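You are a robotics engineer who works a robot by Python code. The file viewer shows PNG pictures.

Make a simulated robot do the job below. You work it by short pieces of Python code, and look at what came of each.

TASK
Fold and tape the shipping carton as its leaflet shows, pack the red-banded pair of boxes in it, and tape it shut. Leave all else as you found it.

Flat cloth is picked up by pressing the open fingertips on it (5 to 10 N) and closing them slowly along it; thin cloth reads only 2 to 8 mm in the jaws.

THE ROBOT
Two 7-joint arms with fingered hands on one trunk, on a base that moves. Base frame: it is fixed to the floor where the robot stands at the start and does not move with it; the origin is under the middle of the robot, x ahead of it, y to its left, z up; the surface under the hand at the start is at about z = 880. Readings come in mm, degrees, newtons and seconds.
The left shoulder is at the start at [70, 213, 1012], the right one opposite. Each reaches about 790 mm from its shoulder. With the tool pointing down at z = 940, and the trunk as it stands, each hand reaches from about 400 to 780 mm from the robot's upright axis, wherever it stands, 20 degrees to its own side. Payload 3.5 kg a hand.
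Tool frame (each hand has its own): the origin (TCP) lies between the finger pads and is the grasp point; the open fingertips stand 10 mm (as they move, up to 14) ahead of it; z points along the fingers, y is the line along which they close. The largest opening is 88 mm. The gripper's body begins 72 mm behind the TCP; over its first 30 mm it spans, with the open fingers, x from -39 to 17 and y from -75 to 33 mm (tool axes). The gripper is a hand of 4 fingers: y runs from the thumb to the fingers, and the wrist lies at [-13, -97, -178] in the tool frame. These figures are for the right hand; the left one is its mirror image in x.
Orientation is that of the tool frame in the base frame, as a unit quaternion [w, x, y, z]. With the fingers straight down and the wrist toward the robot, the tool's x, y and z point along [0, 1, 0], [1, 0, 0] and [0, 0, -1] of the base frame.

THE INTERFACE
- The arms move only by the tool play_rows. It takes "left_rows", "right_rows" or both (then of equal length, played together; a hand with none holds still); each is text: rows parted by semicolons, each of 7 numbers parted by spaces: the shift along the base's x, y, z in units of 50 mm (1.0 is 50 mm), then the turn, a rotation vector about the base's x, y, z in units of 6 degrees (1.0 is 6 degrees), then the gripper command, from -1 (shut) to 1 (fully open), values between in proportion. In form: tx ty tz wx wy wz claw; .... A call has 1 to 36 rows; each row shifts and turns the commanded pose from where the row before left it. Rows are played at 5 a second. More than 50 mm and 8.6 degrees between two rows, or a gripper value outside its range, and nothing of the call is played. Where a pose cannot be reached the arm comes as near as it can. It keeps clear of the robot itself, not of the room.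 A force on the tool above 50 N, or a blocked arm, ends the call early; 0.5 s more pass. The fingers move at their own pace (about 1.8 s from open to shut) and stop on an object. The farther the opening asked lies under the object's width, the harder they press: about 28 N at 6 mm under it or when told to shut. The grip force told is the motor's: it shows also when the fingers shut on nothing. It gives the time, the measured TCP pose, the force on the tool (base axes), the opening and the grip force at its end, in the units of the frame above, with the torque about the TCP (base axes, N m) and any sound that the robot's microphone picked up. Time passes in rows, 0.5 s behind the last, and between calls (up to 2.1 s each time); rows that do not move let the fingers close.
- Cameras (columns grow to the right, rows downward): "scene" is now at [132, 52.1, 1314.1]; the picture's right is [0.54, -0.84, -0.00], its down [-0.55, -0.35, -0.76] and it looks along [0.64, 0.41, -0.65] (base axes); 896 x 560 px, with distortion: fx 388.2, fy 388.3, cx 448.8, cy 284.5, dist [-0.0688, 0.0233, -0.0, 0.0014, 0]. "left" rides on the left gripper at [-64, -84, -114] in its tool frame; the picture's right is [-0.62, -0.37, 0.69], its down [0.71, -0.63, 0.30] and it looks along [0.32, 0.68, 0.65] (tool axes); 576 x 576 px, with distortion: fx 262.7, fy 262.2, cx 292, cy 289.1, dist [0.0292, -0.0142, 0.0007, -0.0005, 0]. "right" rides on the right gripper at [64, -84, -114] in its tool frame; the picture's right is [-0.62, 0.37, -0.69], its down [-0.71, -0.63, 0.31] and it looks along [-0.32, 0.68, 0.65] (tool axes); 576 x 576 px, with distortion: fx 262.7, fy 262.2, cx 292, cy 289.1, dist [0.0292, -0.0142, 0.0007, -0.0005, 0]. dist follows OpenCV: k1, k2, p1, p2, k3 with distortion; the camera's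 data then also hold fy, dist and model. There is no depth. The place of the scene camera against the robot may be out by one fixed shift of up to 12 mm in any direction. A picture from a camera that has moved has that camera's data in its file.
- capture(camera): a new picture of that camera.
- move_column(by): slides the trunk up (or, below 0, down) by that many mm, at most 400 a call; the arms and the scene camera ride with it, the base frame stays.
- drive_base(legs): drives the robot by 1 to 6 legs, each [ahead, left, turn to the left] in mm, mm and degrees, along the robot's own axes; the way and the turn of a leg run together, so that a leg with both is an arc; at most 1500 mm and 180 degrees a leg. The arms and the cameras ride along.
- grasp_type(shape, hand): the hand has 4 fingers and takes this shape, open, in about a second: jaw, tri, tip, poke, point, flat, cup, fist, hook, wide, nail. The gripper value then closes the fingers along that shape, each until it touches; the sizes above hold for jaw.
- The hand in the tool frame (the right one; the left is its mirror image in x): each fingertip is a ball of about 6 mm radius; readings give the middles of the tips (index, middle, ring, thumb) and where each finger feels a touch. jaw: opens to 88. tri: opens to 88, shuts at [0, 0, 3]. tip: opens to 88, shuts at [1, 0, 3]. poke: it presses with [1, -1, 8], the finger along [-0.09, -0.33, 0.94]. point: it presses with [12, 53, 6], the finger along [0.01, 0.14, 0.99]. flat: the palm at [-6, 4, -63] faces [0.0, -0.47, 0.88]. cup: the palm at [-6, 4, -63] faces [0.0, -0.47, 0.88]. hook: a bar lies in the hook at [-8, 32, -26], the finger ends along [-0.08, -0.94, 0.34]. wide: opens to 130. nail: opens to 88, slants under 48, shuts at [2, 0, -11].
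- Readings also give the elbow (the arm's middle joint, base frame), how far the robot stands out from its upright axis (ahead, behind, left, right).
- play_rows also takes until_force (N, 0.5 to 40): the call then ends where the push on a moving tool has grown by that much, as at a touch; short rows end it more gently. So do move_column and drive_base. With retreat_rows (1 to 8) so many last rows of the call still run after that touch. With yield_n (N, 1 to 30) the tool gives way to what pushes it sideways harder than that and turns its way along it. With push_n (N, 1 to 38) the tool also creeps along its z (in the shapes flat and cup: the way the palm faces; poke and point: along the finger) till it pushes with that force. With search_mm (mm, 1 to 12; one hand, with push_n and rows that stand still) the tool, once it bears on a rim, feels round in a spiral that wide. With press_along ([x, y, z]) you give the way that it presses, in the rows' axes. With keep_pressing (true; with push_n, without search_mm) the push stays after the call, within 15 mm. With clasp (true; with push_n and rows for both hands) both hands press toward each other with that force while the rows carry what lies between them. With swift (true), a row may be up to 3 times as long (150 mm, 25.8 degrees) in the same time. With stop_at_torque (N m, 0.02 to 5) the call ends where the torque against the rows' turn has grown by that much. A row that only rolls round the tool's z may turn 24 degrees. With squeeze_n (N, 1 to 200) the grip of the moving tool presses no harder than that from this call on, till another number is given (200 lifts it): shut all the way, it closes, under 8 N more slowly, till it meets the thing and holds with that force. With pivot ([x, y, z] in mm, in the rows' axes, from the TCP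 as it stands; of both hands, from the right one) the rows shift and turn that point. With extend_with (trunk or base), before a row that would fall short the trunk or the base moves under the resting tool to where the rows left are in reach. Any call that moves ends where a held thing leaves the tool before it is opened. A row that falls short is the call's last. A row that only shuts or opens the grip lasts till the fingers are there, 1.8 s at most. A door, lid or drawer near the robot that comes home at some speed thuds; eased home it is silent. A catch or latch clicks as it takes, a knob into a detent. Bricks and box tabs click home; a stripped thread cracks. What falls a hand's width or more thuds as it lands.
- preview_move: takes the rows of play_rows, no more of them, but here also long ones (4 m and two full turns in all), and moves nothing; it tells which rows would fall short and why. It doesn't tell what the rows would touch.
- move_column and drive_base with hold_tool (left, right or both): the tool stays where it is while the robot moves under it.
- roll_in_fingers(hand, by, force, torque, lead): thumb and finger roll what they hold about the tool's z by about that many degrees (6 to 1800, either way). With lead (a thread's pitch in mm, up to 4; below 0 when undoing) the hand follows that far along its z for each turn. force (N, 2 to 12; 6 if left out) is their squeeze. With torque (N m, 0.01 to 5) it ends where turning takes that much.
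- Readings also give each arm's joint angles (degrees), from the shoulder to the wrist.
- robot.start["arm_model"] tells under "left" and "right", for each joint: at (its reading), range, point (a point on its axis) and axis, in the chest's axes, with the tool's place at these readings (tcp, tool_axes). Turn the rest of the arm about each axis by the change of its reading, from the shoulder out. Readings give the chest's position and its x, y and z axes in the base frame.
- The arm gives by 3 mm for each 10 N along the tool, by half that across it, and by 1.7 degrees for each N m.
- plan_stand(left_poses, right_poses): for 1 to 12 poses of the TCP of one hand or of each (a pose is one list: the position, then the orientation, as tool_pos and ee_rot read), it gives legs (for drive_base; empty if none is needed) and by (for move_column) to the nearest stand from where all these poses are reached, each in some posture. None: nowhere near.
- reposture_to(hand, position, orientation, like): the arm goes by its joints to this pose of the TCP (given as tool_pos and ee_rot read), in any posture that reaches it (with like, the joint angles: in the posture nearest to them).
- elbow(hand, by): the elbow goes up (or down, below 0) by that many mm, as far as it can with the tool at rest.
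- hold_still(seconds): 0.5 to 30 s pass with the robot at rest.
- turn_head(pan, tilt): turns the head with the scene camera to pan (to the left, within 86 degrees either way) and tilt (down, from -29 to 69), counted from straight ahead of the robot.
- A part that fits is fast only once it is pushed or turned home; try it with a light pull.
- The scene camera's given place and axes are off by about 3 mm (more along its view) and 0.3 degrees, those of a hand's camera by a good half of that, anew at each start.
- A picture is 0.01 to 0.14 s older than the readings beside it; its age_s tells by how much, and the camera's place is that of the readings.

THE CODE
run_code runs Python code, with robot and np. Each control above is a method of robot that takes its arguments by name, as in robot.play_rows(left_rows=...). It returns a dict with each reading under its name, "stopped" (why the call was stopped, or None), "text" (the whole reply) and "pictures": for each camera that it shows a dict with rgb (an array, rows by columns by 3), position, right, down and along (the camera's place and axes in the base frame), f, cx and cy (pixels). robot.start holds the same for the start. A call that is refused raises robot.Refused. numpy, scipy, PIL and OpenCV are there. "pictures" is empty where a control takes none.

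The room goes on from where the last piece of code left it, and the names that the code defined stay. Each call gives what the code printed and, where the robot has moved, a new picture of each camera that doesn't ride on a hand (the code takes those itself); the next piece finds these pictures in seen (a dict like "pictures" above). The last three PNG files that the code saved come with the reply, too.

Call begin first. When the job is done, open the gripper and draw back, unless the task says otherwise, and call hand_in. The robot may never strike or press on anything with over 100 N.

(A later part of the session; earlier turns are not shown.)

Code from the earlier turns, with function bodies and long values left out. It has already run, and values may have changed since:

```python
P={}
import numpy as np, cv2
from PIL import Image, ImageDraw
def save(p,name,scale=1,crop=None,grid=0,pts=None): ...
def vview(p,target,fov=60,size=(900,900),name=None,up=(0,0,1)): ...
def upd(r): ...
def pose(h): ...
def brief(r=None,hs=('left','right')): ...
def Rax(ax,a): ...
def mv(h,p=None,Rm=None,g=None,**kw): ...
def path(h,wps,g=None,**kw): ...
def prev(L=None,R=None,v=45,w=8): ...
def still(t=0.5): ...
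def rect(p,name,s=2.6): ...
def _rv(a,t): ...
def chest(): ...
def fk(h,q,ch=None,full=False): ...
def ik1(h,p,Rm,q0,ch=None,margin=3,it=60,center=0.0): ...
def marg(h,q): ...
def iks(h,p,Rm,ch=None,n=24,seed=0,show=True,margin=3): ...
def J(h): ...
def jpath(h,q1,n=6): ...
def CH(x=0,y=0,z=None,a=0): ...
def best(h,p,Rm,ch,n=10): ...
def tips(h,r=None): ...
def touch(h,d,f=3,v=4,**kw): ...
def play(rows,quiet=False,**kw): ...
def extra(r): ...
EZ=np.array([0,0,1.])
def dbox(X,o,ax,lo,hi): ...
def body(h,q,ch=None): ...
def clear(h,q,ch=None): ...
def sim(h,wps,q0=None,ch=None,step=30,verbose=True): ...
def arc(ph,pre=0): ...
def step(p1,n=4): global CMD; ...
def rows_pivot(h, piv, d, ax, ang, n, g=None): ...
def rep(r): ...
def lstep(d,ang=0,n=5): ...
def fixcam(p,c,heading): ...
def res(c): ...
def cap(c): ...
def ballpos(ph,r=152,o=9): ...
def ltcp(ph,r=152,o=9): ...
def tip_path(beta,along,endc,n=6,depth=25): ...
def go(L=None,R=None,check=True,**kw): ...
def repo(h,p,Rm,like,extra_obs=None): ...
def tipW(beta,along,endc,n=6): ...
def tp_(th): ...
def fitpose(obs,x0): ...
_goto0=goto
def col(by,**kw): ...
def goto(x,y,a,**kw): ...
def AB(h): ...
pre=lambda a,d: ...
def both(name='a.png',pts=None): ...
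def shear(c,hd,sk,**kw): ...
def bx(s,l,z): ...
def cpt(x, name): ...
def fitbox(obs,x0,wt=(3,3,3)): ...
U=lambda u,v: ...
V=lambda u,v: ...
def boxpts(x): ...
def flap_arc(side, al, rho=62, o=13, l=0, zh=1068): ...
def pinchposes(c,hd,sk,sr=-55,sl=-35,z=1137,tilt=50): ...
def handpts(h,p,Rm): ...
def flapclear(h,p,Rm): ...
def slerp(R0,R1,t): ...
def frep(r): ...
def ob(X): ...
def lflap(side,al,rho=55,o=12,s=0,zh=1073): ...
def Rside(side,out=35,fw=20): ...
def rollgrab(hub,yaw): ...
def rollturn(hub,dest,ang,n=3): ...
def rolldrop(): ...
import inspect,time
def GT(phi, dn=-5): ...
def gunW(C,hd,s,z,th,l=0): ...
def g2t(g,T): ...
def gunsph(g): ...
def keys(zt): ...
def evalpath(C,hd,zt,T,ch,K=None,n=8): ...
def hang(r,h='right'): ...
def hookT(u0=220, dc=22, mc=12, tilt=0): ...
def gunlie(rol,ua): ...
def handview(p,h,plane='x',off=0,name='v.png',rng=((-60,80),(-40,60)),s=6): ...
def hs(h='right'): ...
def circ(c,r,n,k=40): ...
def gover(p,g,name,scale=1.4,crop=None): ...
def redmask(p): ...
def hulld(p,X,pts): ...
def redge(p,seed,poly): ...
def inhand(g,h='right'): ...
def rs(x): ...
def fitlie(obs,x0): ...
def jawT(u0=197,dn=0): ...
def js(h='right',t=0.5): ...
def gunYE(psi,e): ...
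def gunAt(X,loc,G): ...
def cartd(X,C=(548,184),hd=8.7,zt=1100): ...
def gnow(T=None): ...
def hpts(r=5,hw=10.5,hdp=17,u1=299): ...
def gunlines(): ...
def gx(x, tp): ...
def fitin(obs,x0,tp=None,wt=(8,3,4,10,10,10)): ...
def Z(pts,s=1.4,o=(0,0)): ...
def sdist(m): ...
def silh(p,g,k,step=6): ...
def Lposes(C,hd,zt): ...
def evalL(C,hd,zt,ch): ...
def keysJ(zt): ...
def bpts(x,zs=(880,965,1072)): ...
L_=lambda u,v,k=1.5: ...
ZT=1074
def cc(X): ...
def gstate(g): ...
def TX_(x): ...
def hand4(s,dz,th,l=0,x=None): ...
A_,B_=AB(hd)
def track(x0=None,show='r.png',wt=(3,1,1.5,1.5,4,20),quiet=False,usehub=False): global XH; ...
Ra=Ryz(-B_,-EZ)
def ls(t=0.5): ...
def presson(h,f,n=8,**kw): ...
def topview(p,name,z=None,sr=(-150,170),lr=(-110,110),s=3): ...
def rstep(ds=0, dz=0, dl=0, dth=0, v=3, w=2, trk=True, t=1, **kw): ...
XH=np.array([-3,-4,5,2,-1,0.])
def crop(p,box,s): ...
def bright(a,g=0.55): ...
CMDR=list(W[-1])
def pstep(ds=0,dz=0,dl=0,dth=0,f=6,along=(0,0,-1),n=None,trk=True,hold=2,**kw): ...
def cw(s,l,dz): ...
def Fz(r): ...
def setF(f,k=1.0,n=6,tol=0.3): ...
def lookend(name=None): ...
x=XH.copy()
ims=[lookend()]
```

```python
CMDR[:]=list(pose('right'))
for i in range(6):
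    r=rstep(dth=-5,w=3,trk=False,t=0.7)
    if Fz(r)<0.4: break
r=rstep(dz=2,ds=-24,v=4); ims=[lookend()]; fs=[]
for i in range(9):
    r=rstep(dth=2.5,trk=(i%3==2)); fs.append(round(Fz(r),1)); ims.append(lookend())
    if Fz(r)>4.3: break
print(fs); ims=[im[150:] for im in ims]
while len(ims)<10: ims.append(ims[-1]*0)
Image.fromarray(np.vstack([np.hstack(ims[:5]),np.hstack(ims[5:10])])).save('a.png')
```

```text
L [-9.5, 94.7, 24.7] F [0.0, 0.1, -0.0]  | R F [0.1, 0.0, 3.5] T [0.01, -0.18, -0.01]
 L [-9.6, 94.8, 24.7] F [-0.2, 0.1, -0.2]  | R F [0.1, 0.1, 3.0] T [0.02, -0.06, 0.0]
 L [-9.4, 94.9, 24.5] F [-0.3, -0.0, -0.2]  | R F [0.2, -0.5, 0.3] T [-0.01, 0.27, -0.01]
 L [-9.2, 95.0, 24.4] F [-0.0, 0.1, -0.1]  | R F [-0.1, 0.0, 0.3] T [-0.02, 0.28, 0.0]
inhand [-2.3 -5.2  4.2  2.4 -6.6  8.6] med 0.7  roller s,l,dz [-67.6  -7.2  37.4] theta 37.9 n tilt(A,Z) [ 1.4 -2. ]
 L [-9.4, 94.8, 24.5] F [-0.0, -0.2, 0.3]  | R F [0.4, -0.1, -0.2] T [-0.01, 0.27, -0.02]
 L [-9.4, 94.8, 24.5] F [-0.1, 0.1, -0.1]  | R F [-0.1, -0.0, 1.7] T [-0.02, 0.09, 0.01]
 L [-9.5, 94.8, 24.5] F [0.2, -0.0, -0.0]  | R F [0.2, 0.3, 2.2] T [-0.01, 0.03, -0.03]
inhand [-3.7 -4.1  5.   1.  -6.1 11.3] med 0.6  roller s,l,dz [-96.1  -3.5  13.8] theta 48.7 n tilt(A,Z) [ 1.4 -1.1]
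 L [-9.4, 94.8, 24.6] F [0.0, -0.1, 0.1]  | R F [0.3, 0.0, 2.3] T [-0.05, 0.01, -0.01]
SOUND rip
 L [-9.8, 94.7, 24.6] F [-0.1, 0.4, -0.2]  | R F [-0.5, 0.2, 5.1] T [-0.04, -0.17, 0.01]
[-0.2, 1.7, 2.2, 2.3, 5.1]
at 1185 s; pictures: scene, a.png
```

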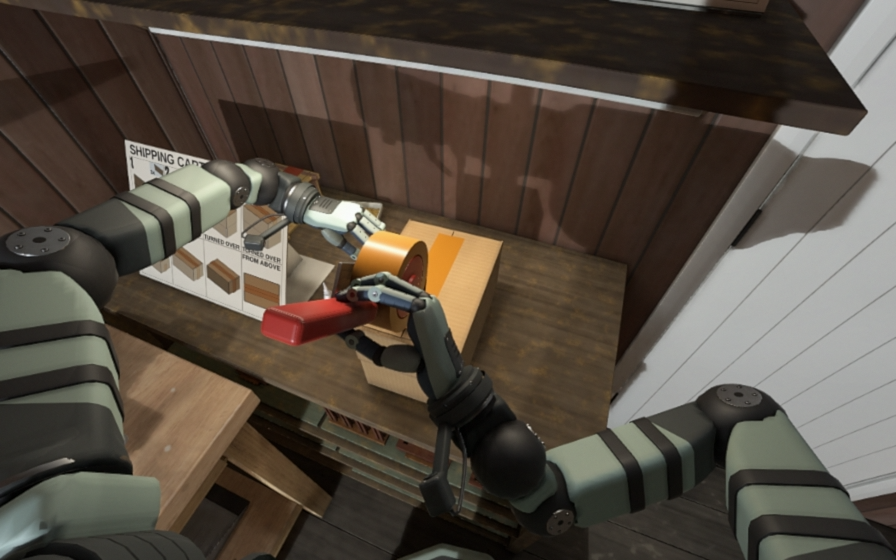

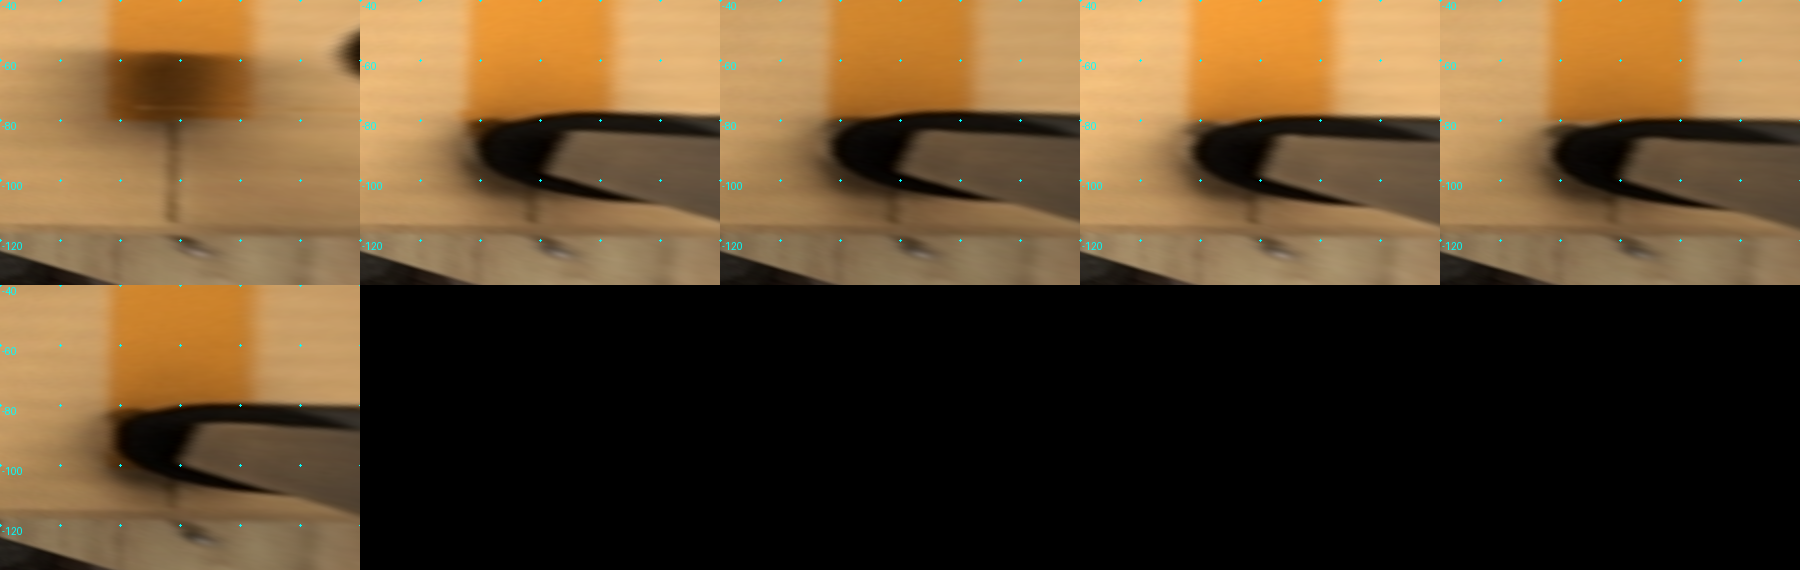

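```python
_upd0=upd if '_upd0' not in globals() else _upd0
def upd(r):
    for k in r:
        if 'sound' in k or 'heard' in k: print('   [',k,r[k],']')
    return _upd0(r)
for i in range(6):
    r=rstep(dth=-3,w=3,trk=False,t=0.7)
    if Fz(r)<1.5: break
gstate(track(show=None)); s_=cc(gx(XH,pose('right'))[0])[0]
r=rstep(ds=-111-s_,dl=4,v=3); ims=[lookend()]; fs=[]
for i in range(14):
    r=rstep(dth=1.5 if Fz(r)<2.0 else 0.5,trk=(i%4==3),t=1.2); fs.append(round(Fz(r),1)); ims.append(lookend())
    if Fz(r)>4.3: break
print(fs); ims=[im[200:] for im in ims]
while len(ims)<15: ims.append(ims[-1]*0)
Image.fromarray(np.vstack([np.hstack(ims[:5]),np.hstack(ims[5:10]),np.hstack(ims[10:15])])).save('a.png')
```

```text
L [-9.5, 94.7, 24.6] F [0.1, 0.2, -0.3]  | R F [-0.0, 0.1, 3.5] T [0.02, -0.09, 0.01]
 L [-9.7, 94.7, 24.6] F [-0.1, 0.2, 0.1]  | R F [-0.7, 0.1, 3.8] T [0.01, -0.09, 0.03]
 L [-9.6, 94.8, 24.6] F [0.2, -0.1, 0.2]  | R F [0.1, -0.3, 2.5] T [0.03, -0.02, -0.01]
 L [-9.6, 94.8, 24.6] F [0.0, 0.1, -0.1]  | R F [-0.2, 0.3, 2.6] T [0.03, 0.08, -0.01]
 L [-9.4, 94.8, 24.5] F [-0.1, 0.1, 0.1]  | R F [-0.2, 0.3, -0.0] T [-0.04, 0.28, -0.01]
inhand [-2.2 -3.8  3.9  2.6 -3.5 19.6] med 0.4  roller s,l,dz [-93.2   2.6  15.4] theta 47.2 n tilt(A,Z) [-1.5 -0.9]
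 L [-9.4, 94.9, 24.5] F [-0.0, 0.4, 0.1]  | R F [0.2, 0.2, -0.1] T [0.01, 0.32, 0.0]
inhand [-2.6 -3.8  4.4  1.4 -4.1 17.5] med 0.6  roller s,l,dz [-100.6    5.5   24.4] theta 44.3 n tilt(A,Z) [-0.7 -0.3]
 L [-9.4, 94.9, 24.5] F [0.1, -0.2, -0.0]  | R F [-0.0, 0.1, 0.4] T [-0.04, 0.31, 0.01]
 L [-9.4, 94.9, 24.4] F [0.3, -0.1, 0.1]  | R F [0.1, -0.0, -0.3] T [-0.03, 0.3, -0.01]
 L [-9.4, 94.9, 24.5] F [-0.0, -0.1, -0.0]  | R F [0.0, 0.1, -0.0] T [0.0, 0.24, 0.01]
 L [-9.4, 94.8, 24.5] F [0.1, 0.2, 0.0]  | R F [0.1, -0.1, 0.5] T [-0.0, 0.25, 0.0]
inhand [-2.3 -4.9  7.   1.1 -4.5 14.7] med 0.6  roller s,l,dz [-113.     8.    15.5] theta 47.9 n tilt(A,Z) [-0.2  0.1]
 L [-9.5, 94.8, 24.5] F [0.3, -0.0, -0.1]  | R F [0.1, 0.3, 0.9] T [-0.03, 0.18, -0.01]
 L [-9.5, 94.8, 24.5] F [-0.0, 0.2, 0.2]  | R F [-0.1, -0.4, 1.4] T [-0.05, 0.1, 0.0]
 L [-9.6, 94.7, 24.5] F [-0.0, 0.2, -0.0]  | R F [0.0, 0.3, 2.5] T [-0.01, 0.02, 0.03]
   [ heard rip ]
SOUND rip
 L [-9.5, 94.9, 24.6] F [-0.0, -0.3, 0.3]  | R F [-0.0, -0.0, 2.4] T [-0.06, 0.03, 0.01]
inhand [-2.6 -4.3  4.6  2.2 -3.1 10.1] med 0.7  roller s,l,dz [-114.     8.7   14.9] theta 48.1 n tilt(A,Z) [-1.2  0.1]
 L [-9.6, 94.8, 24.6] F [0.1, -0.0, -0.0]  | R F [-0.3, 0.2, 2.7] T [-0.04, 0.01, -0.04]
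 L [-9.4, 94.9, 24.5] F [-0.2, -0.5, 0.1]  | R F [-0.3, 0.1, 2.1] T [-0.01, -0.01, 0.03]
 L [-9.6, 94.7, 24.6] F [-0.0, 0.4, 0.2]  | R F [-0.2, -0.1, 3.0] T [-0.02, -0.07, 0.0]
 L [-9.5, 94.8, 24.6] F [-0.1, 0.0, -0.2]  | R F [0.4, -0.0, 3.0] T [0.04, -0.1, 0.01]
inhand [-3.7 -4.1  5.6  0.8 -4.6  7. ] med 0.7  roller s,l,dz [-112.     6.2   15.6] theta 47.5 n tilt(A,Z) [0.4 0.4]
 L [-9.6, 94.7, 24.6] F [0.1, -0.1, 0.1]  | R F [-0.0, -0.1, 3.4] T [0.0, -0.11, -0.04]
 L [-9.5, 94.7, 24.6] F [0.2, -0.1, -0.2]  | R F [0.3, 0.1, 3.1] T [-0.01, -0.08, -0.02]
[0.4, -0.3, -0.0, 0.5, 0.9, 1.4, 2.5, 2.4, 2.7, 2.1, 3.0, 3.0, 3.4, 3.1]
at 1220 s; pictures: scene, a.png
```

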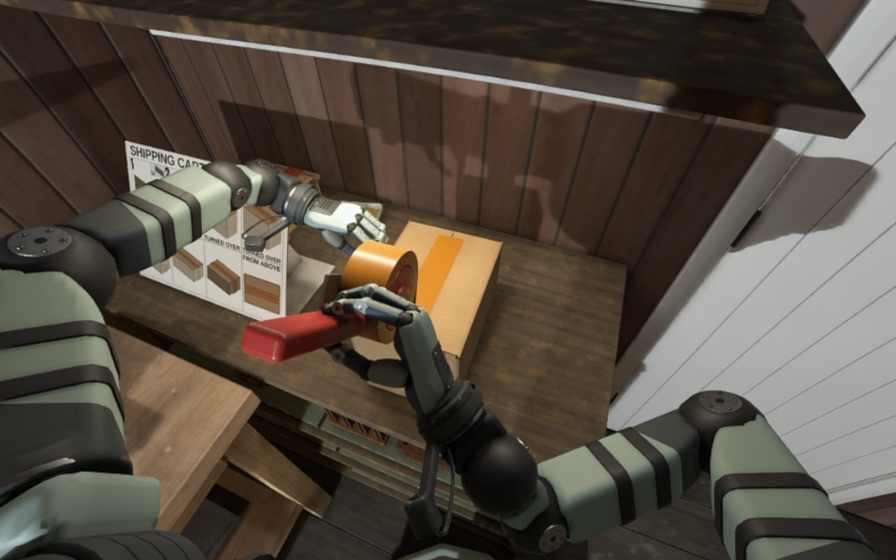

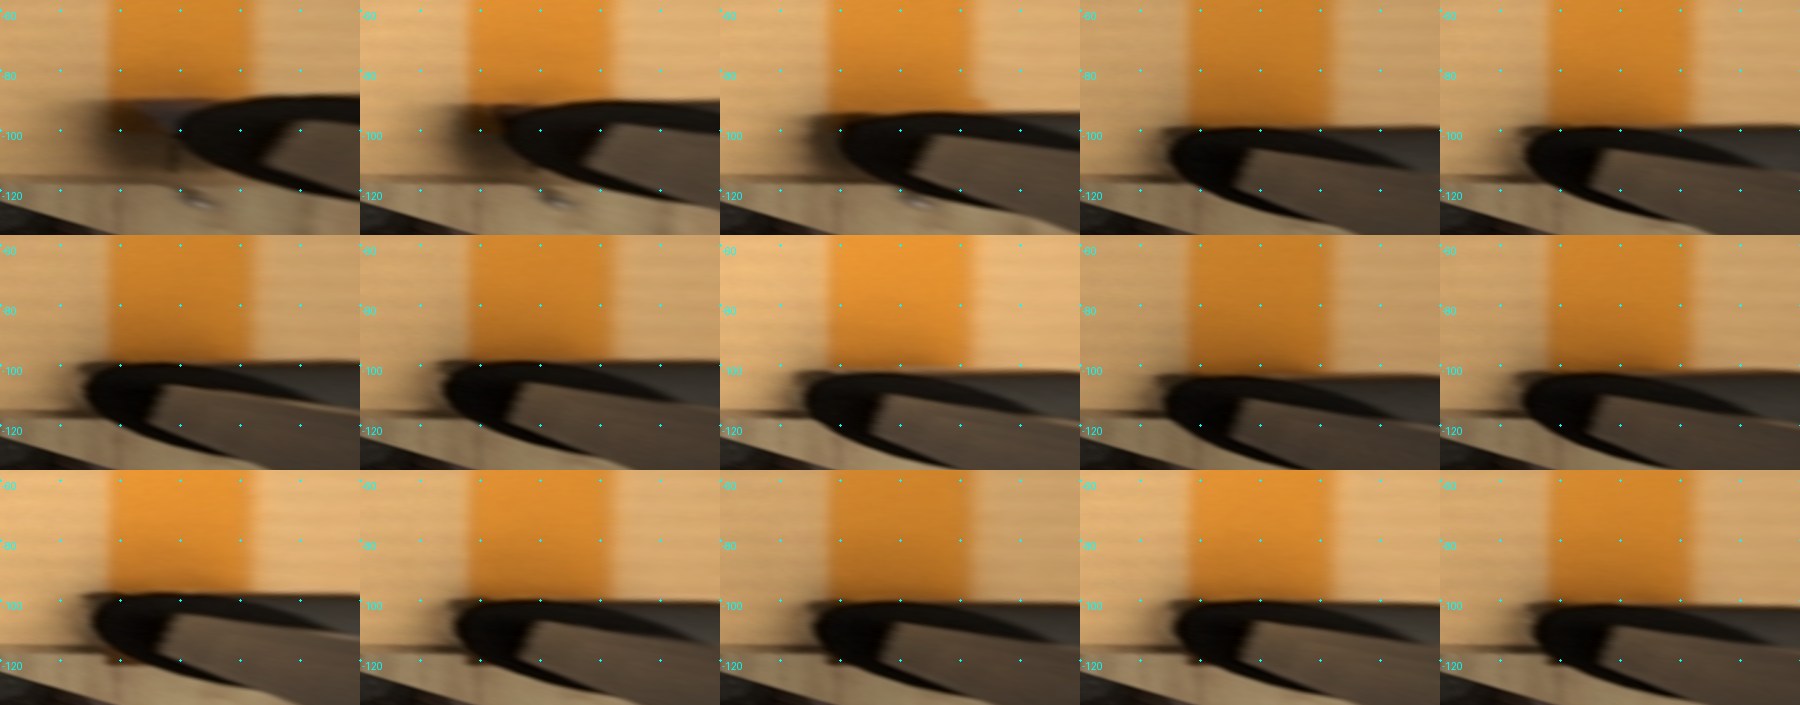

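```python
Rb2=Rax(A_,-20)@Ra
path('left',[(cw(-5,60,24),Rb2)],g=-1,v=10,quiet=True)
r=mv('left',cw(-5,52,2),Rb2,v=3,until_force=5,quiet=True); presson('left',16,n=8,press_along=[0,0,-1.]); r=ls(); print(r['left_fingertips'],r.get('left_touch'))
g=track(show=None); gstate(g)
xw=np.r_[XH[:5],17]
K=[(-125,14,42),(-137,3,36),(-138,-15,30),(-138,-60,28)]
W=[hand4(s_,dz,th,0,x=xw) for s_,dz,th in K]; sim('right',W); prev(R=W); brief(r,('right',))
P['l']=cap('left'); save(P['l'],'l.png',1.3)
```

```text
> right_touch: [[5.4, 8.5, 4.3], [-8.4, 6.7, 2.8], [-22.3, 5.7, -1.3], [0.3, -14.1, 3.3]]
   > stops so far: 2
   > stopped in row 9 (left hand): the force on the tool changed by as much as was asked; the commanded pose now lies on the row's line, as far along as the tool got
 L [-5.1, 52.6, 7.2] F [1.0, -0.2, 16.0]  | R F [-0.2, 0.0, 3.1] T [0.01, -0.03, 0.0]
[[-5.7, -3.5, 1.0], [10.7, -0.4, 1.1], [22.5, 3.3, -0.5], [2.5, 11.4, -4.1]] [[-7.7, -1.4, 4.9], [7.6, 5.2, 1.1], None, None]
inhand [-2.7 -4.3  4.7  2.3 -5.8  8.8] med 0.6  roller s,l,dz [-119.8    0.8   14.1] theta 49.6 n tilt(A,Z) [ 0.5 -1.6]
 sim right: err 0 margin 13 q [47, 15, 62, 117, -58, -19, -131] elb [ 410. -264. 1054.] {}
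right hand would fall short: row 4, 5, 6 (row 4: the arm would meet the robot's body; short by 27.0 mm and 5.0 degrees; another posture of the arm reaches the last pose; with extend_with the robot looks for a place from which the rows are in reach)
right fingertips at the last pose, as now bent (base frame): [[254.0, 145.0, 1146.0], [268.0, 148.0, 1144.0], [282.0, 147.0, 1139.0], [253.0, 146.0, 1117.0]]
 R pos [ 329.3  159.1 1260.6] y [0.65, 0.06, 0.76] z [-0.18, 0.98, 0.07] F [0.3, -0.4, -1.7] T [0.01, -0.03, 0.0] w 11.5 g 20.9 J [65, 10, 70, 132, -70, 22, -111]
at 1226 s; pictures: scene, l.png
```

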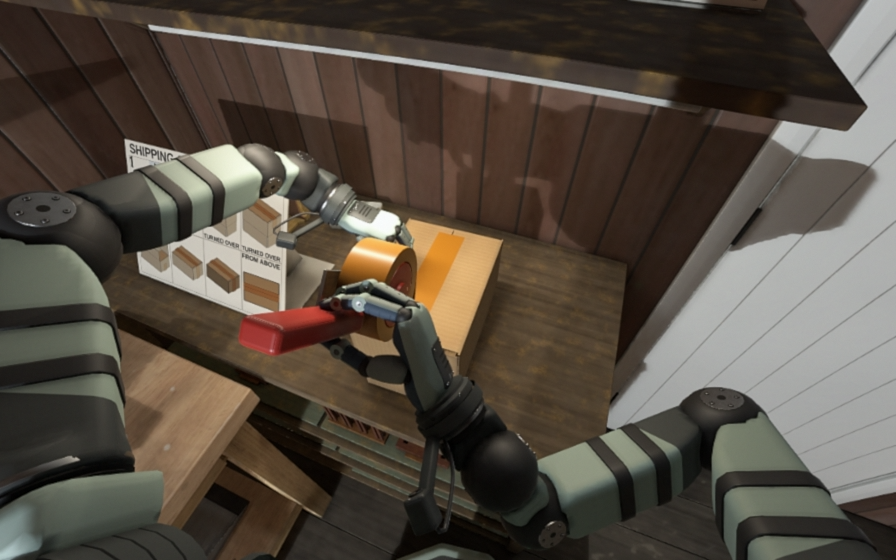

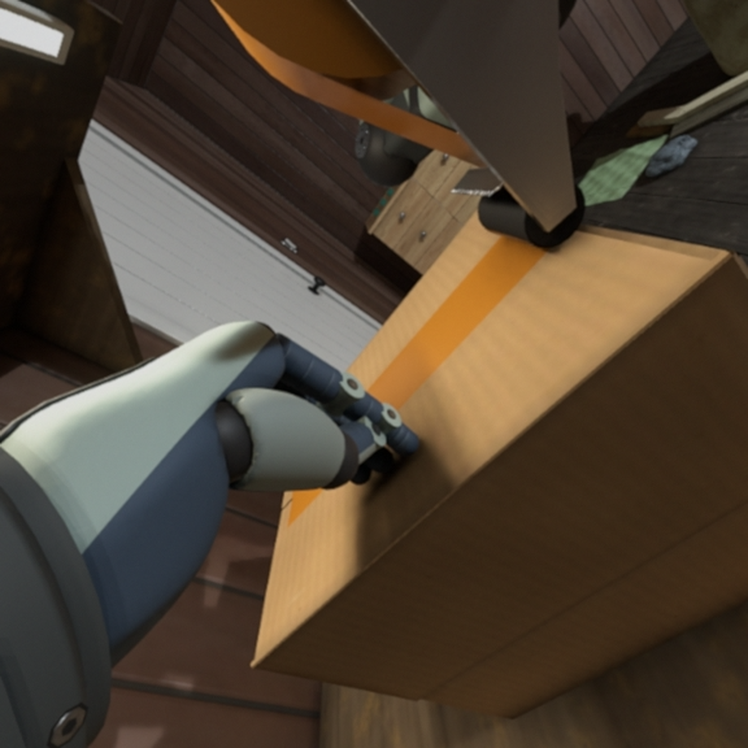

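```python
for b in [(20,-78,15),(5,-78,15),(5,-60,10),(0,-70,8),(-20,-60,5)]:
    ch=CH(b[0],b[1],1265,b[2]); print(b); ql,e=ik1('left',*pose('left'),J('left'),ch); print('  L',np.round(ql),round(e,1))
    q,e=ik1('right',*pose('right'),J('right'),ch); sim('right',W+[hand4(-137,-60,10,0,x=xw)],q,ch)
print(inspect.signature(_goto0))
```

```text
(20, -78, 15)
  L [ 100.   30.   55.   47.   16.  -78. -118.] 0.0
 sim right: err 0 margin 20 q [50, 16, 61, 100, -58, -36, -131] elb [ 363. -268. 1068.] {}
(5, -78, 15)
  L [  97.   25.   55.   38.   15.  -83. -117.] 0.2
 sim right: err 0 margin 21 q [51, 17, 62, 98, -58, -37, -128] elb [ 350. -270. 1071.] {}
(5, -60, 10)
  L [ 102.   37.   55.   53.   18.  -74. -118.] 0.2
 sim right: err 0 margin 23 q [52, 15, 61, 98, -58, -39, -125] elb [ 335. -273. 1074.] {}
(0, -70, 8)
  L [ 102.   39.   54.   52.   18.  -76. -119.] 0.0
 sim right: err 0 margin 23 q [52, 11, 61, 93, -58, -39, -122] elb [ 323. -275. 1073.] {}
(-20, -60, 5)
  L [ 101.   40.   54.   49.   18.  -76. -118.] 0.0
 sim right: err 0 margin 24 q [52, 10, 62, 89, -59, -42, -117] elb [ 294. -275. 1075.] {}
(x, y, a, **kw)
at 1226 s; pictures: none, as the robot has not moved
```

```python
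CMDR[:]=list(pose('right'))
r=rstep(dth=-8,ds=3,w=3); r=rstep(dth=-4,w=3)
r=goto(0,-70,10,hold_tool='both'); r=ls(1); print(r['robot x, y, heading'],r.get('left_still pressing with')); brief(r)
g=track(show=None); gstate(g); prev(R=W)
P['l']=cap('left'); P['s']=cap('scene'); Image.fromarray(np.hstack([topview(P['l'],None,1076),topview(P['s'],None,1076)])).save('a.png')
```

```text
L [-5.3, 52.3, 7.2] F [0.6, -0.4, 15.6]  | R F [-0.3, 0.0, 1.0] T [-0.0, 0.2, -0.03]
inhand [-1.3 -4.2  4.   2.  -5.1 15. ] med 0.6  roller s,l,dz [-113.6    2.8   14.7] theta 48.6 n tilt(A,Z) [ 0.1 -1.3]
 L [-6.4, 52.5, 7.8] F [0.6, -0.5, 16.0]  | R F [-0.0, 0.0, 0.3] T [-0.03, 0.31, 0.0]
inhand [-1.2 -3.6  5.1  1.2 -7.  21.2] med 0.7  roller s,l,dz [-117.6   -2.4   16. ] theta 50.0 n tilt(A,Z) [ 1.6 -1.8]
   > left_touch: [[-8.0, -4.0, 4.8], -, -, -]
   > right_touch: [[4.9, 10.4, 4.4], [-8.9, 5.8, 3.2], [-22.5, 3.1, -0.5], [-1.6, -15.6, 2.7]]
   > stops so far: 2
base [-1.9, -69.7, 9.9] None
 L [-5.1, 50.9, 8.4] F [-2.4, -0.2, 16.0]  | R F [0.0, 0.0, 0.0] T [-0.01, 0.3, 0.01]
[-1.9, -69.7, 10.0] 16
 L pos [ 540.5  238.9 1082.4] y [0.13, -0.93, 0.35] z [0.06, -0.35, -0.94] F [-3.1, -0.7, 15.8] T [0.03, 0.12, 0.02] w 0.3 g 28.2 J [103, 37, 54, 53, 15, -75, -116]
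 R pos [ 332.8  159.6 1261.5] y [0.48, 0.04, 0.88] z [-0.19, 0.98, 0.06] F [0.3, 0.2, -4.0] T [-0.05, 0.3, 0.01] w 11.3 g 20.9 J [77, 17, 69, 116, -60, 8, -88]
inhand [-2.5 -5.5  4.6  0.8 -4.3 10.3] med 0.5  roller s,l,dz [-86.8   6.6  36.6] theta 38.9 n tilt(A,Z) [0.6 0.6]
every row is in reach
right fingertips at the last pose, as now bent (base frame): [[251.0, 143.0, 1147.0], [267.0, 146.0, 1144.0], [282.0, 145.0, 1139.0], [254.0, 145.0, 1116.0]]
at 1235 s; pictures: scene, a.png
```

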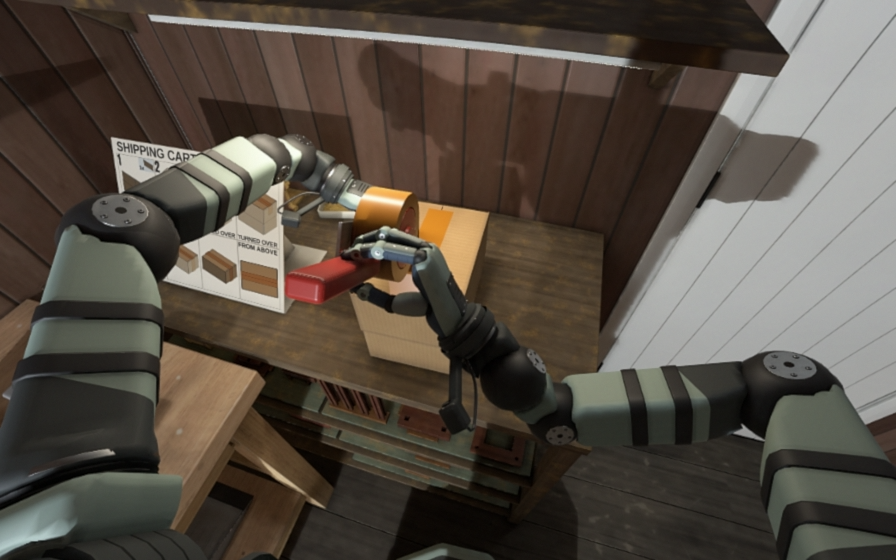

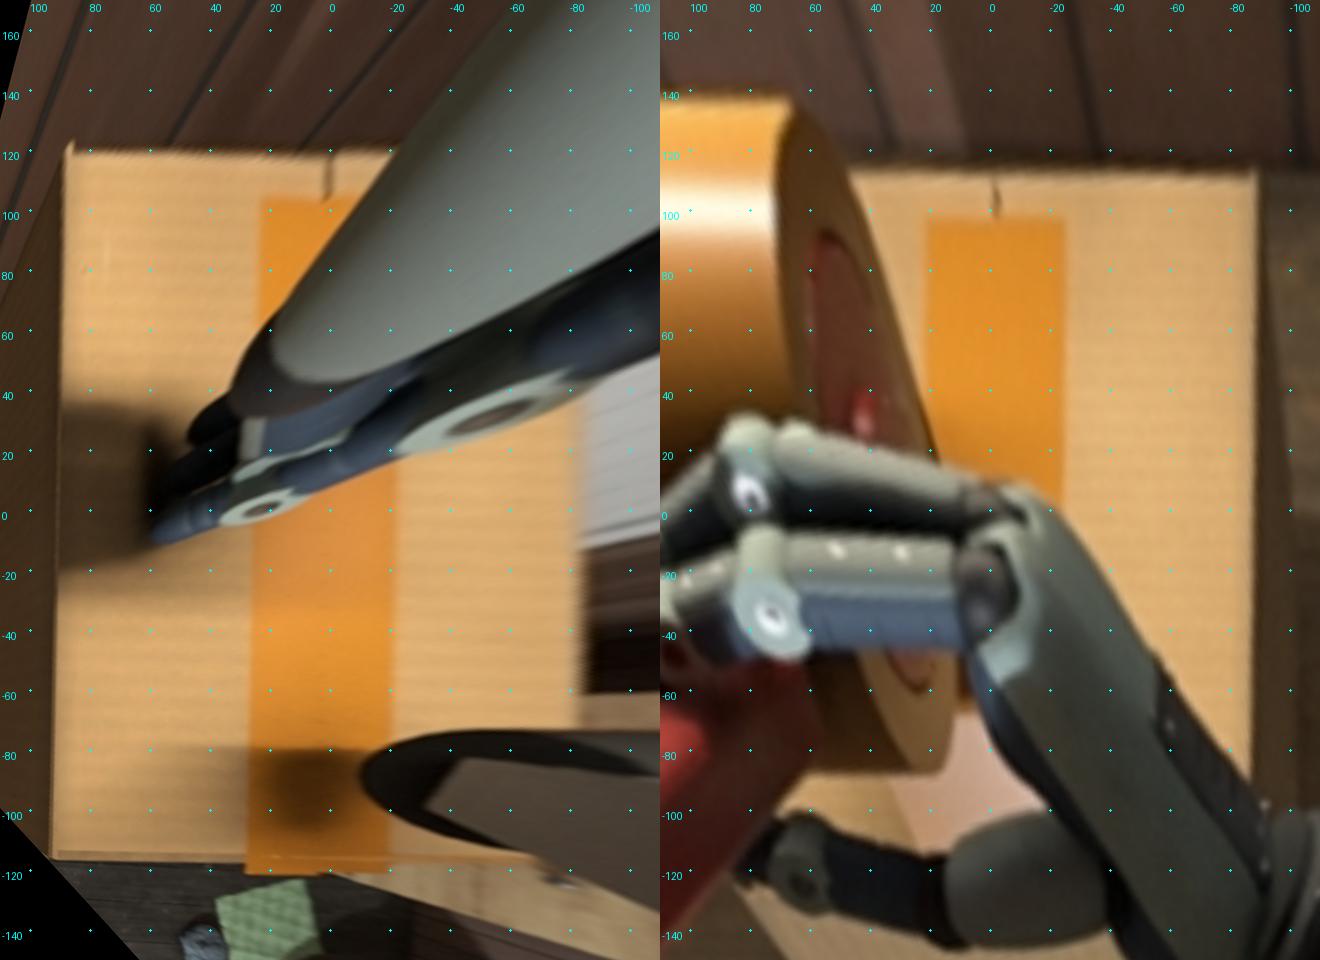

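```python
xw=np.r_[XH[:5],18]
K=[(-135,25,38),(-152,10,28),(-152,-14,20)]
W=[hand4(s_,dz,th,0,x=xw) for s_,dz,th in K]; sim('right',W); prev(R=W+[hand4(-135,-65,20,0,x=xw)])
path('right',W,v=6,w=3,quiet=True); CMDR[:]=list(W[-1]); ls(1); g=track(); gstate(g)
P['l']=cap('left'); vview(P['l'],cw(-130,0,0),fov=50,size=(900,700),name='v.png')
```

```text
sim right: err 0 margin 23 q [62, 16, 60, 114, -59, -19, -123] elb [ 360. -279. 1113.] {}
every row is in reach
right fingertips at the last pose, as now bent (base frame): [[237.0, 141.0, 1118.0], [254.0, 144.0, 1117.0], [269.0, 143.0, 1115.0], [246.0, 143.0, 1088.0]]
 L [-5.1, 51.0, 8.4] F [-1.9, -0.1, 15.6]  | R F [0.1, -0.3, 0.3] T [0.0, 0.36, 0.01]
inhand [-2.9 -3.8  5.1  2.1 -4.6 20.1] med 0.6  roller s,l,dz [-153.4   -1.5  -17.5] theta 22.1 n tilt(A,Z) [ 0.1 -1.3]
at 1243 s; pictures: scene, r.png, v.png
```

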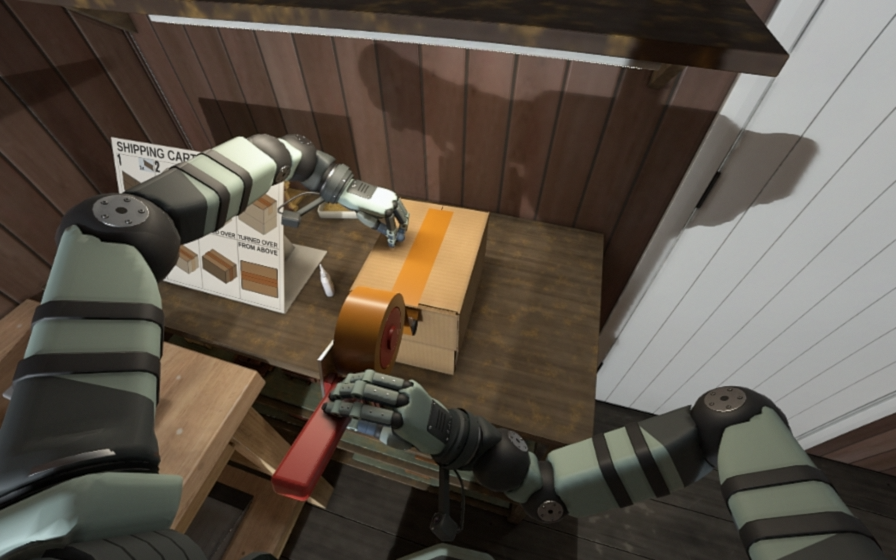

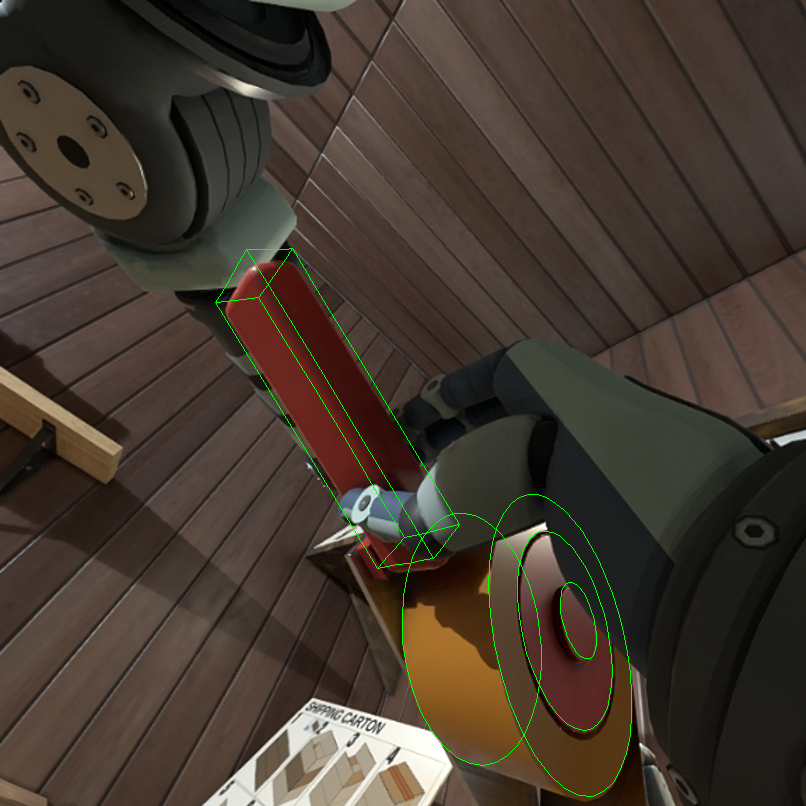

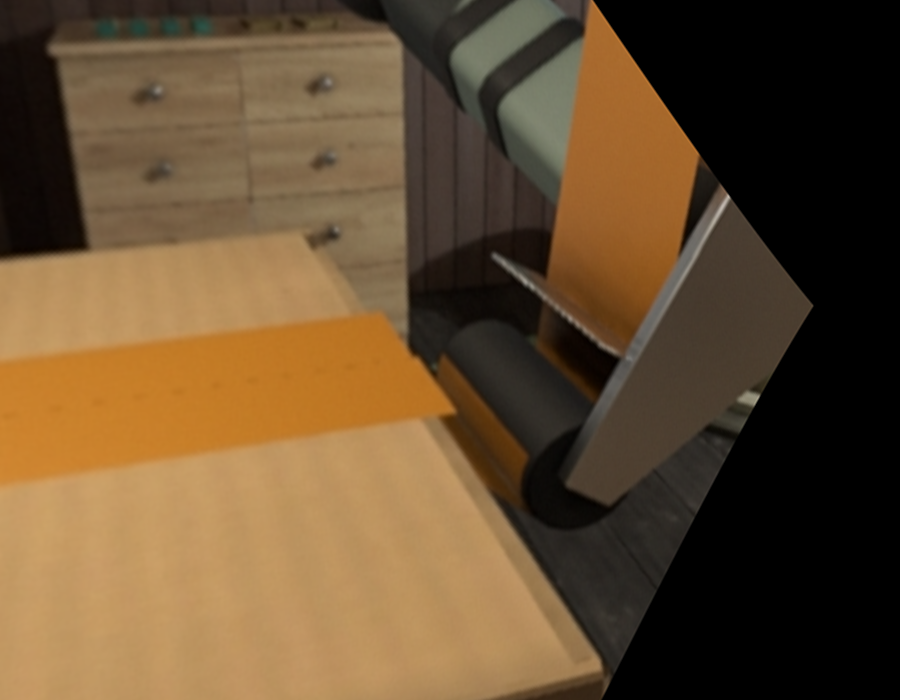

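```python
def FA(r): return float(np.dot(r['right_mean force'],A_))
r=rstep(ds=12,v=3)
for i in range(6):
    r=rstep(ds=3,v=2,t=0.8)
    if FA(r)<-1.8: break
P['l']=cap('left'); vview(P['l'],cw(-130,0,0),fov=50,size=(900,700),name='v.png')
P['s']=cap('scene'); vview(P['s'],cw(-125,0,-25),fov=20,size=(700,700),name='v2.png')
```

```text
L [-5.1, 51.0, 8.4] F [-2.1, 0.1, 15.6]  | R F [0.2, 0.2, 0.0] T [-0.0, 0.39, 0.03]
inhand [-1.7 -3.7  5.   2.1 -4.1 18.6] med 0.6  roller s,l,dz [-140.6   -0.9  -15. ] theta 20.2 n tilt(A,Z) [-0.5 -1.4]
 L [-5.1, 51.0, 8.4] F [-1.9, -0.1, 15.5]  | R F [0.4, -0.1, 0.2] T [-0.02, 0.38, 0.0]
inhand [-2.3 -3.7  5.6  1.4 -5.1 19.3] med 0.6  roller s,l,dz [-141.3   -4.5  -15.8] theta 21.5 n tilt(A,Z) [ 0.8 -1.1]
 L [-5.0, 51.0, 8.4] F [-1.9, 0.0, 15.9]  | R F [-0.1, 0.2, -0.0] T [0.0, 0.37, 0.03]
inhand [-3.1 -2.5  6.7  1.  -6.2 28.1] med 0.5  roller s,l,dz [-149.7   -4.   -39.9] theta 29.7 n tilt(A,Z) [ 1.3 -1. ]
 L [-4.7, 51.1, 8.4] F [-1.0, 0.1, 15.7]  | R F [-0.5, 0.2, -0.2] T [-0.0, 0.34, 0.0]
inhand [-4.3 -2.9  5.5  0.9 -6.2 23.2] med 0.6  roller s,l,dz [-139.8   -3.8  -28.3] theta 25.6 n tilt(A,Z) [ 1.7 -0.6]
 L [-5.4, 50.7, 7.7] F [-0.8, -0.4, 15.7]  | R F [-1.5, -0.1, -0.0] T [0.03, 0.5, -0.03]
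inhand [-1.6 -5.2  6.1  2.1 -5.7 23.7] med 0.5  roller s,l,dz [-140.3   -6.6  -28.5] theta 25.6 n tilt(A,Z) [ 0.9 -1.8]
 L [-5.4, 50.7, 7.7] F [-1.0, -0.3, 16.1]  | R F [-1.2, -0.3, 0.3] T [-0.0, 0.4, 0.01]
inhand [-1.4 -5.1  5.8  2.2 -5.5 25.9] med 0.5  roller s,l,dz [-139.4   -3.9  -38. ] theta 27.9 n tilt(A,Z) [ 0.7 -2. ]
 L [-5.4, 50.7, 7.7] F [-1.2, -0.4, 15.9]  | R F [0.2, -0.0, -0.2] T [-0.01, 0.36, 0.0]
inhand [-2.2 -2.8  6.   1.3 -7.9 29.9] med 0.7  roller s,l,dz [-145.1  -12.   -43.9] theta 31.6 n tilt(A,Z) [ 3.2 -2. ]
at 1255 s; pictures: scene, v.png, v2.png
```

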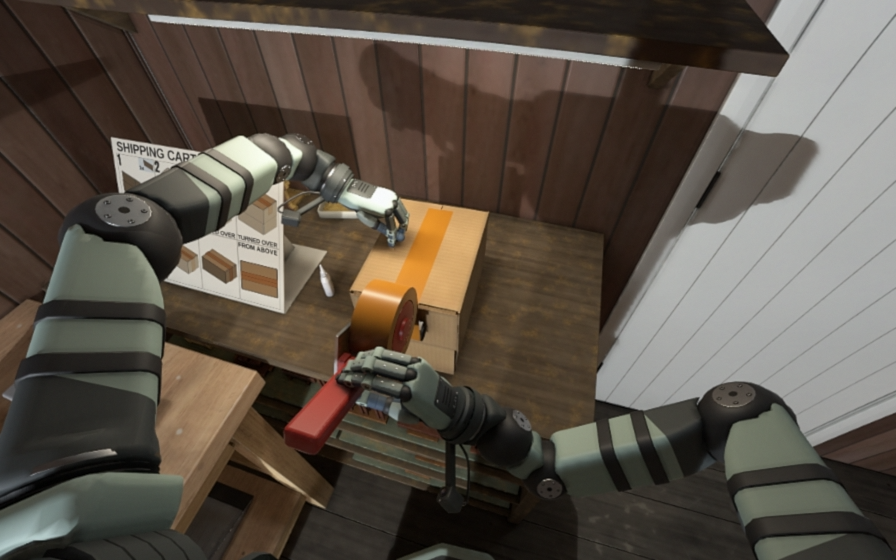

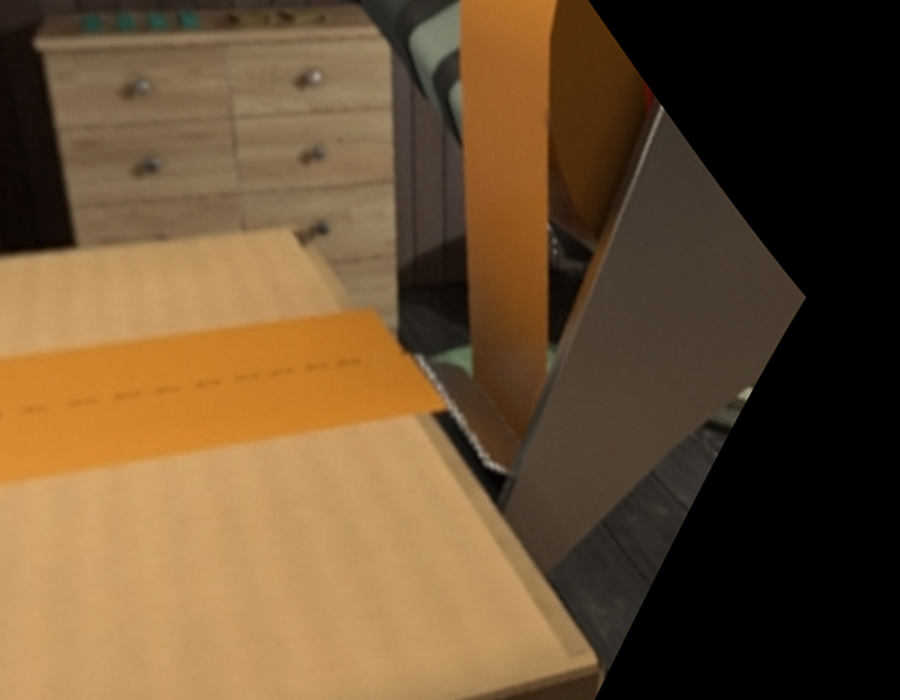

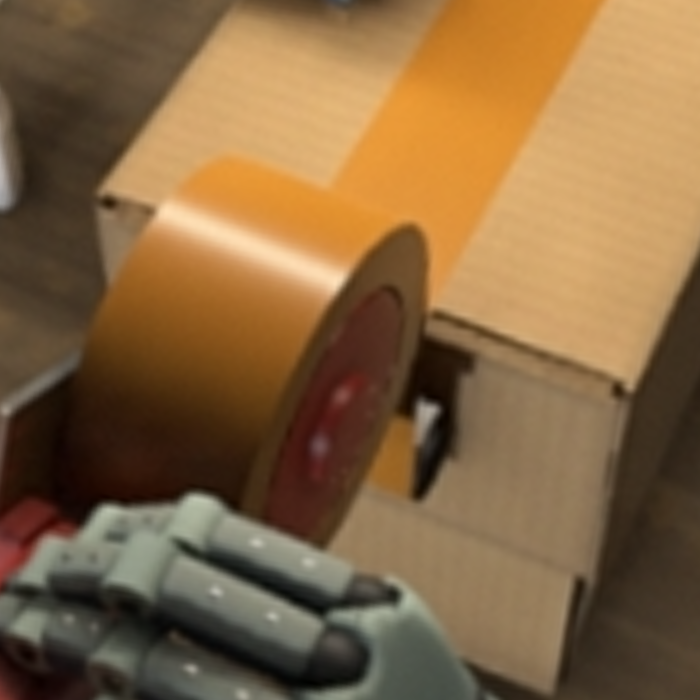

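```python
def gpos(): g=gx(XH,pose('right')); s=cc(g[0])-[0,0,ZT]; u=g[1][:,0]; return s,np.degrees(np.arctan2(u[2],-u@A_))
def gmove(s_,dz,th,l=0,v=4,w=2,t=0.7):
    W=hand4(s_,dz,th,l); mv('right',*W,v=v,w=w,quiet=True); CMDR[:]=list(W); r=ls(t); gstate(track(show=None)); return r
gmove(-146,-52,36); gmove(-143,-66,40)
ims=[]
def look2():
    P['s']=cap('scene'); P['l']=cap('left'); vview(P['l'],cw(-130,0,-10),fov=45,size=(450,400),name='t1.jpg'); vview(P['s'],cw(-125,0,-30),fov=16,size=(450,400),name='t2.jpg')
    return np.vstack([np.array(Image.open('t1.jpg')),np.array(Image.open('t2.jpg'))])
ims.append(look2()); gmove(-140,-68,44); ims.append(look2()); gmove(-139,-68,48); ims.append(look2())
Image.fromarray(np.hstack(ims)).save('a.png')
```

```text
L [-5.4, 50.7, 7.7] F [-1.2, -0.6, 15.9]  | R F [-0.0, -0.1, -0.5] T [-0.03, 0.34, 0.02]
inhand [-2.1 -2.6  7.1  1.9 -9.3 29. ] med 0.6  roller s,l,dz [-144.6   -5.1  -50.3] theta 35.3 n tilt(A,Z) [ 1.1 -1. ]
 L [-5.4, 50.8, 7.7] F [-1.0, -0.3, 16.0]  | R F [0.1, -0.3, -0.2] T [-0.02, 0.4, 0.0]
inhand [-4.  -3.2  5.2  1.2 -9.9 29.4] med 0.5  roller s,l,dz [-143.4   -0.4  -66.8] theta 40.3 n tilt(A,Z) [0.6 0.3]
 L [-5.5, 50.4, 7.7] F [-0.3, 0.5, 16.0]  | R F [-0.5, -0.3, -0.2] T [-0.04, 0.4, 0.0]
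inhand [-3.9 -6.4  5.   0.1 -8.6 29. ] med 0.5  roller s,l,dz [-138.4    5.9  -72.6] theta 43.9 n tilt(A,Z) [-0.6  1.8]
 L [-5.5, 50.3, 7.7] F [-0.5, 0.2, 16.1]  | R F [-0.4, 0.2, 0.0] T [-0.02, 0.35, 0.03]
inhand [-2.7 -5.7  7.9  1.7 -8.7 29.7] med 0.5  roller s,l,dz [-141.4   -0.8  -67. ] theta 48.4 n tilt(A,Z) [-0.8 -1.6]
at 1262 s; pictures: scene, a.png
```

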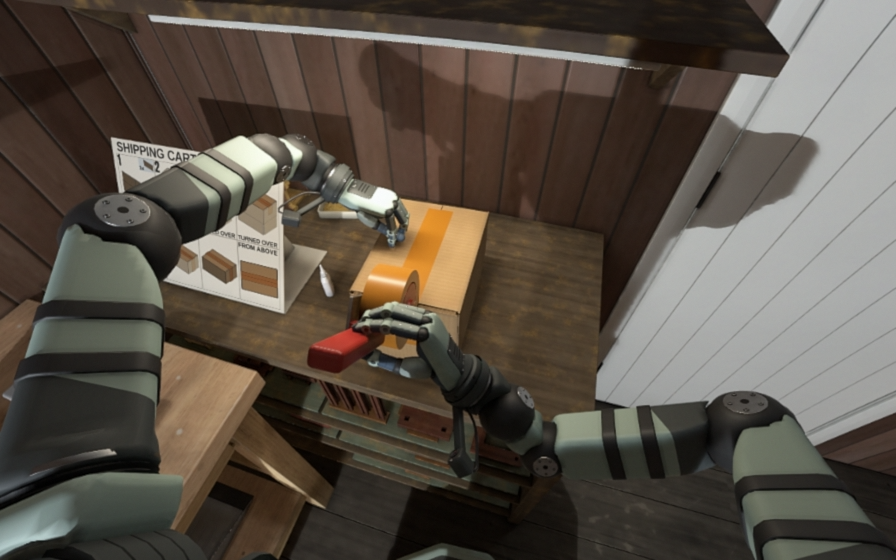

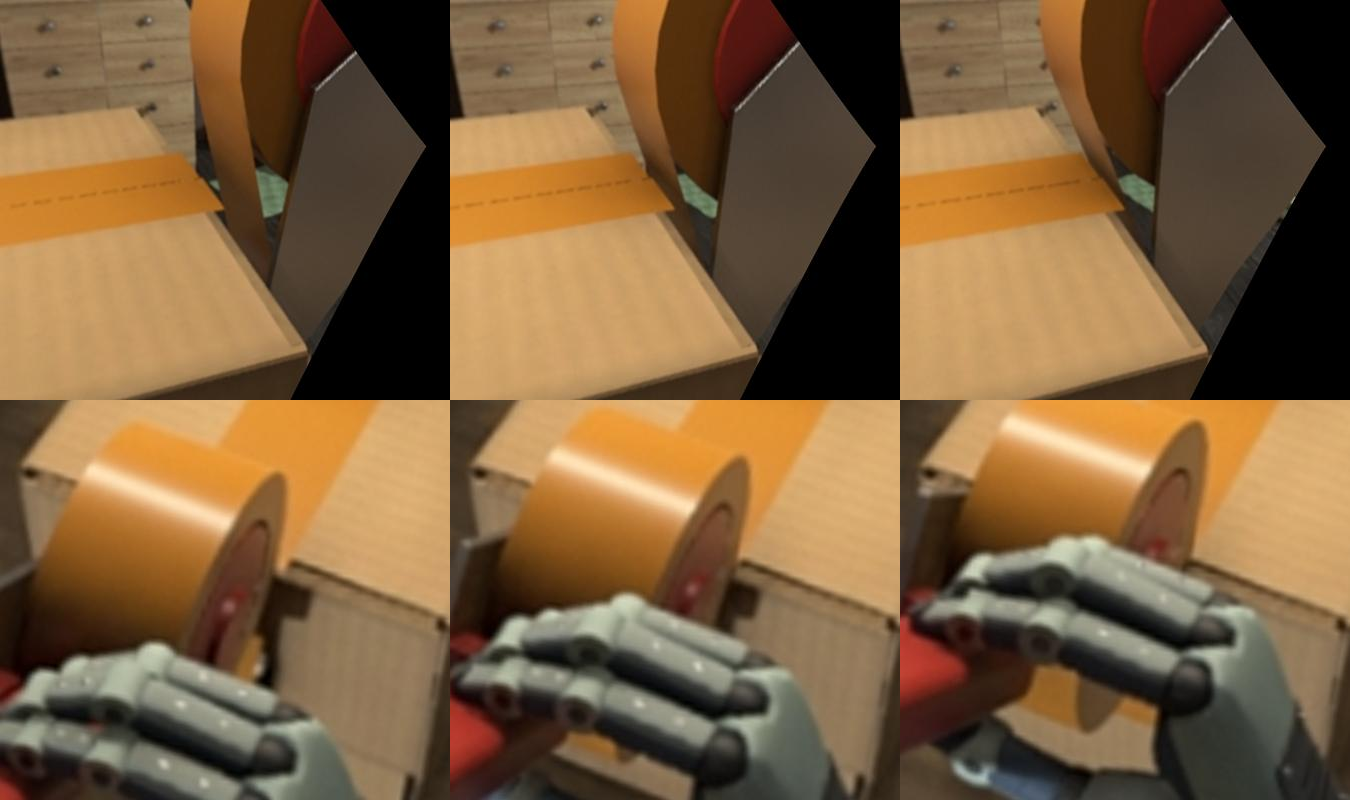

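```python
ims=[]
for s_,dz,th in [(-138,-68,52),(-139,-67,56),(-140,-65,60),(-142,-62,64)]:
    r=gmove(s_,dz,th); ims.append(look2())
    if abs(FA(r))>2.5: break
Image.fromarray(np.hstack(ims)).save('a.png')
```

```text
L [-5.6, 50.3, 7.7] F [2.5, -0.5, 14.9]  | R F [-5.8, 1.0, 5.2] T [-0.01, 0.35, -0.02]
inhand [-1.9 -5.6  5.7  1.7 -9.9 30.7] med 0.7  roller s,l,dz [-144.9   -4.2  -66.2] theta 52.9 n tilt(A,Z) [ 0.8 -0.4]
at 1264 s; pictures: scene, a.png
```

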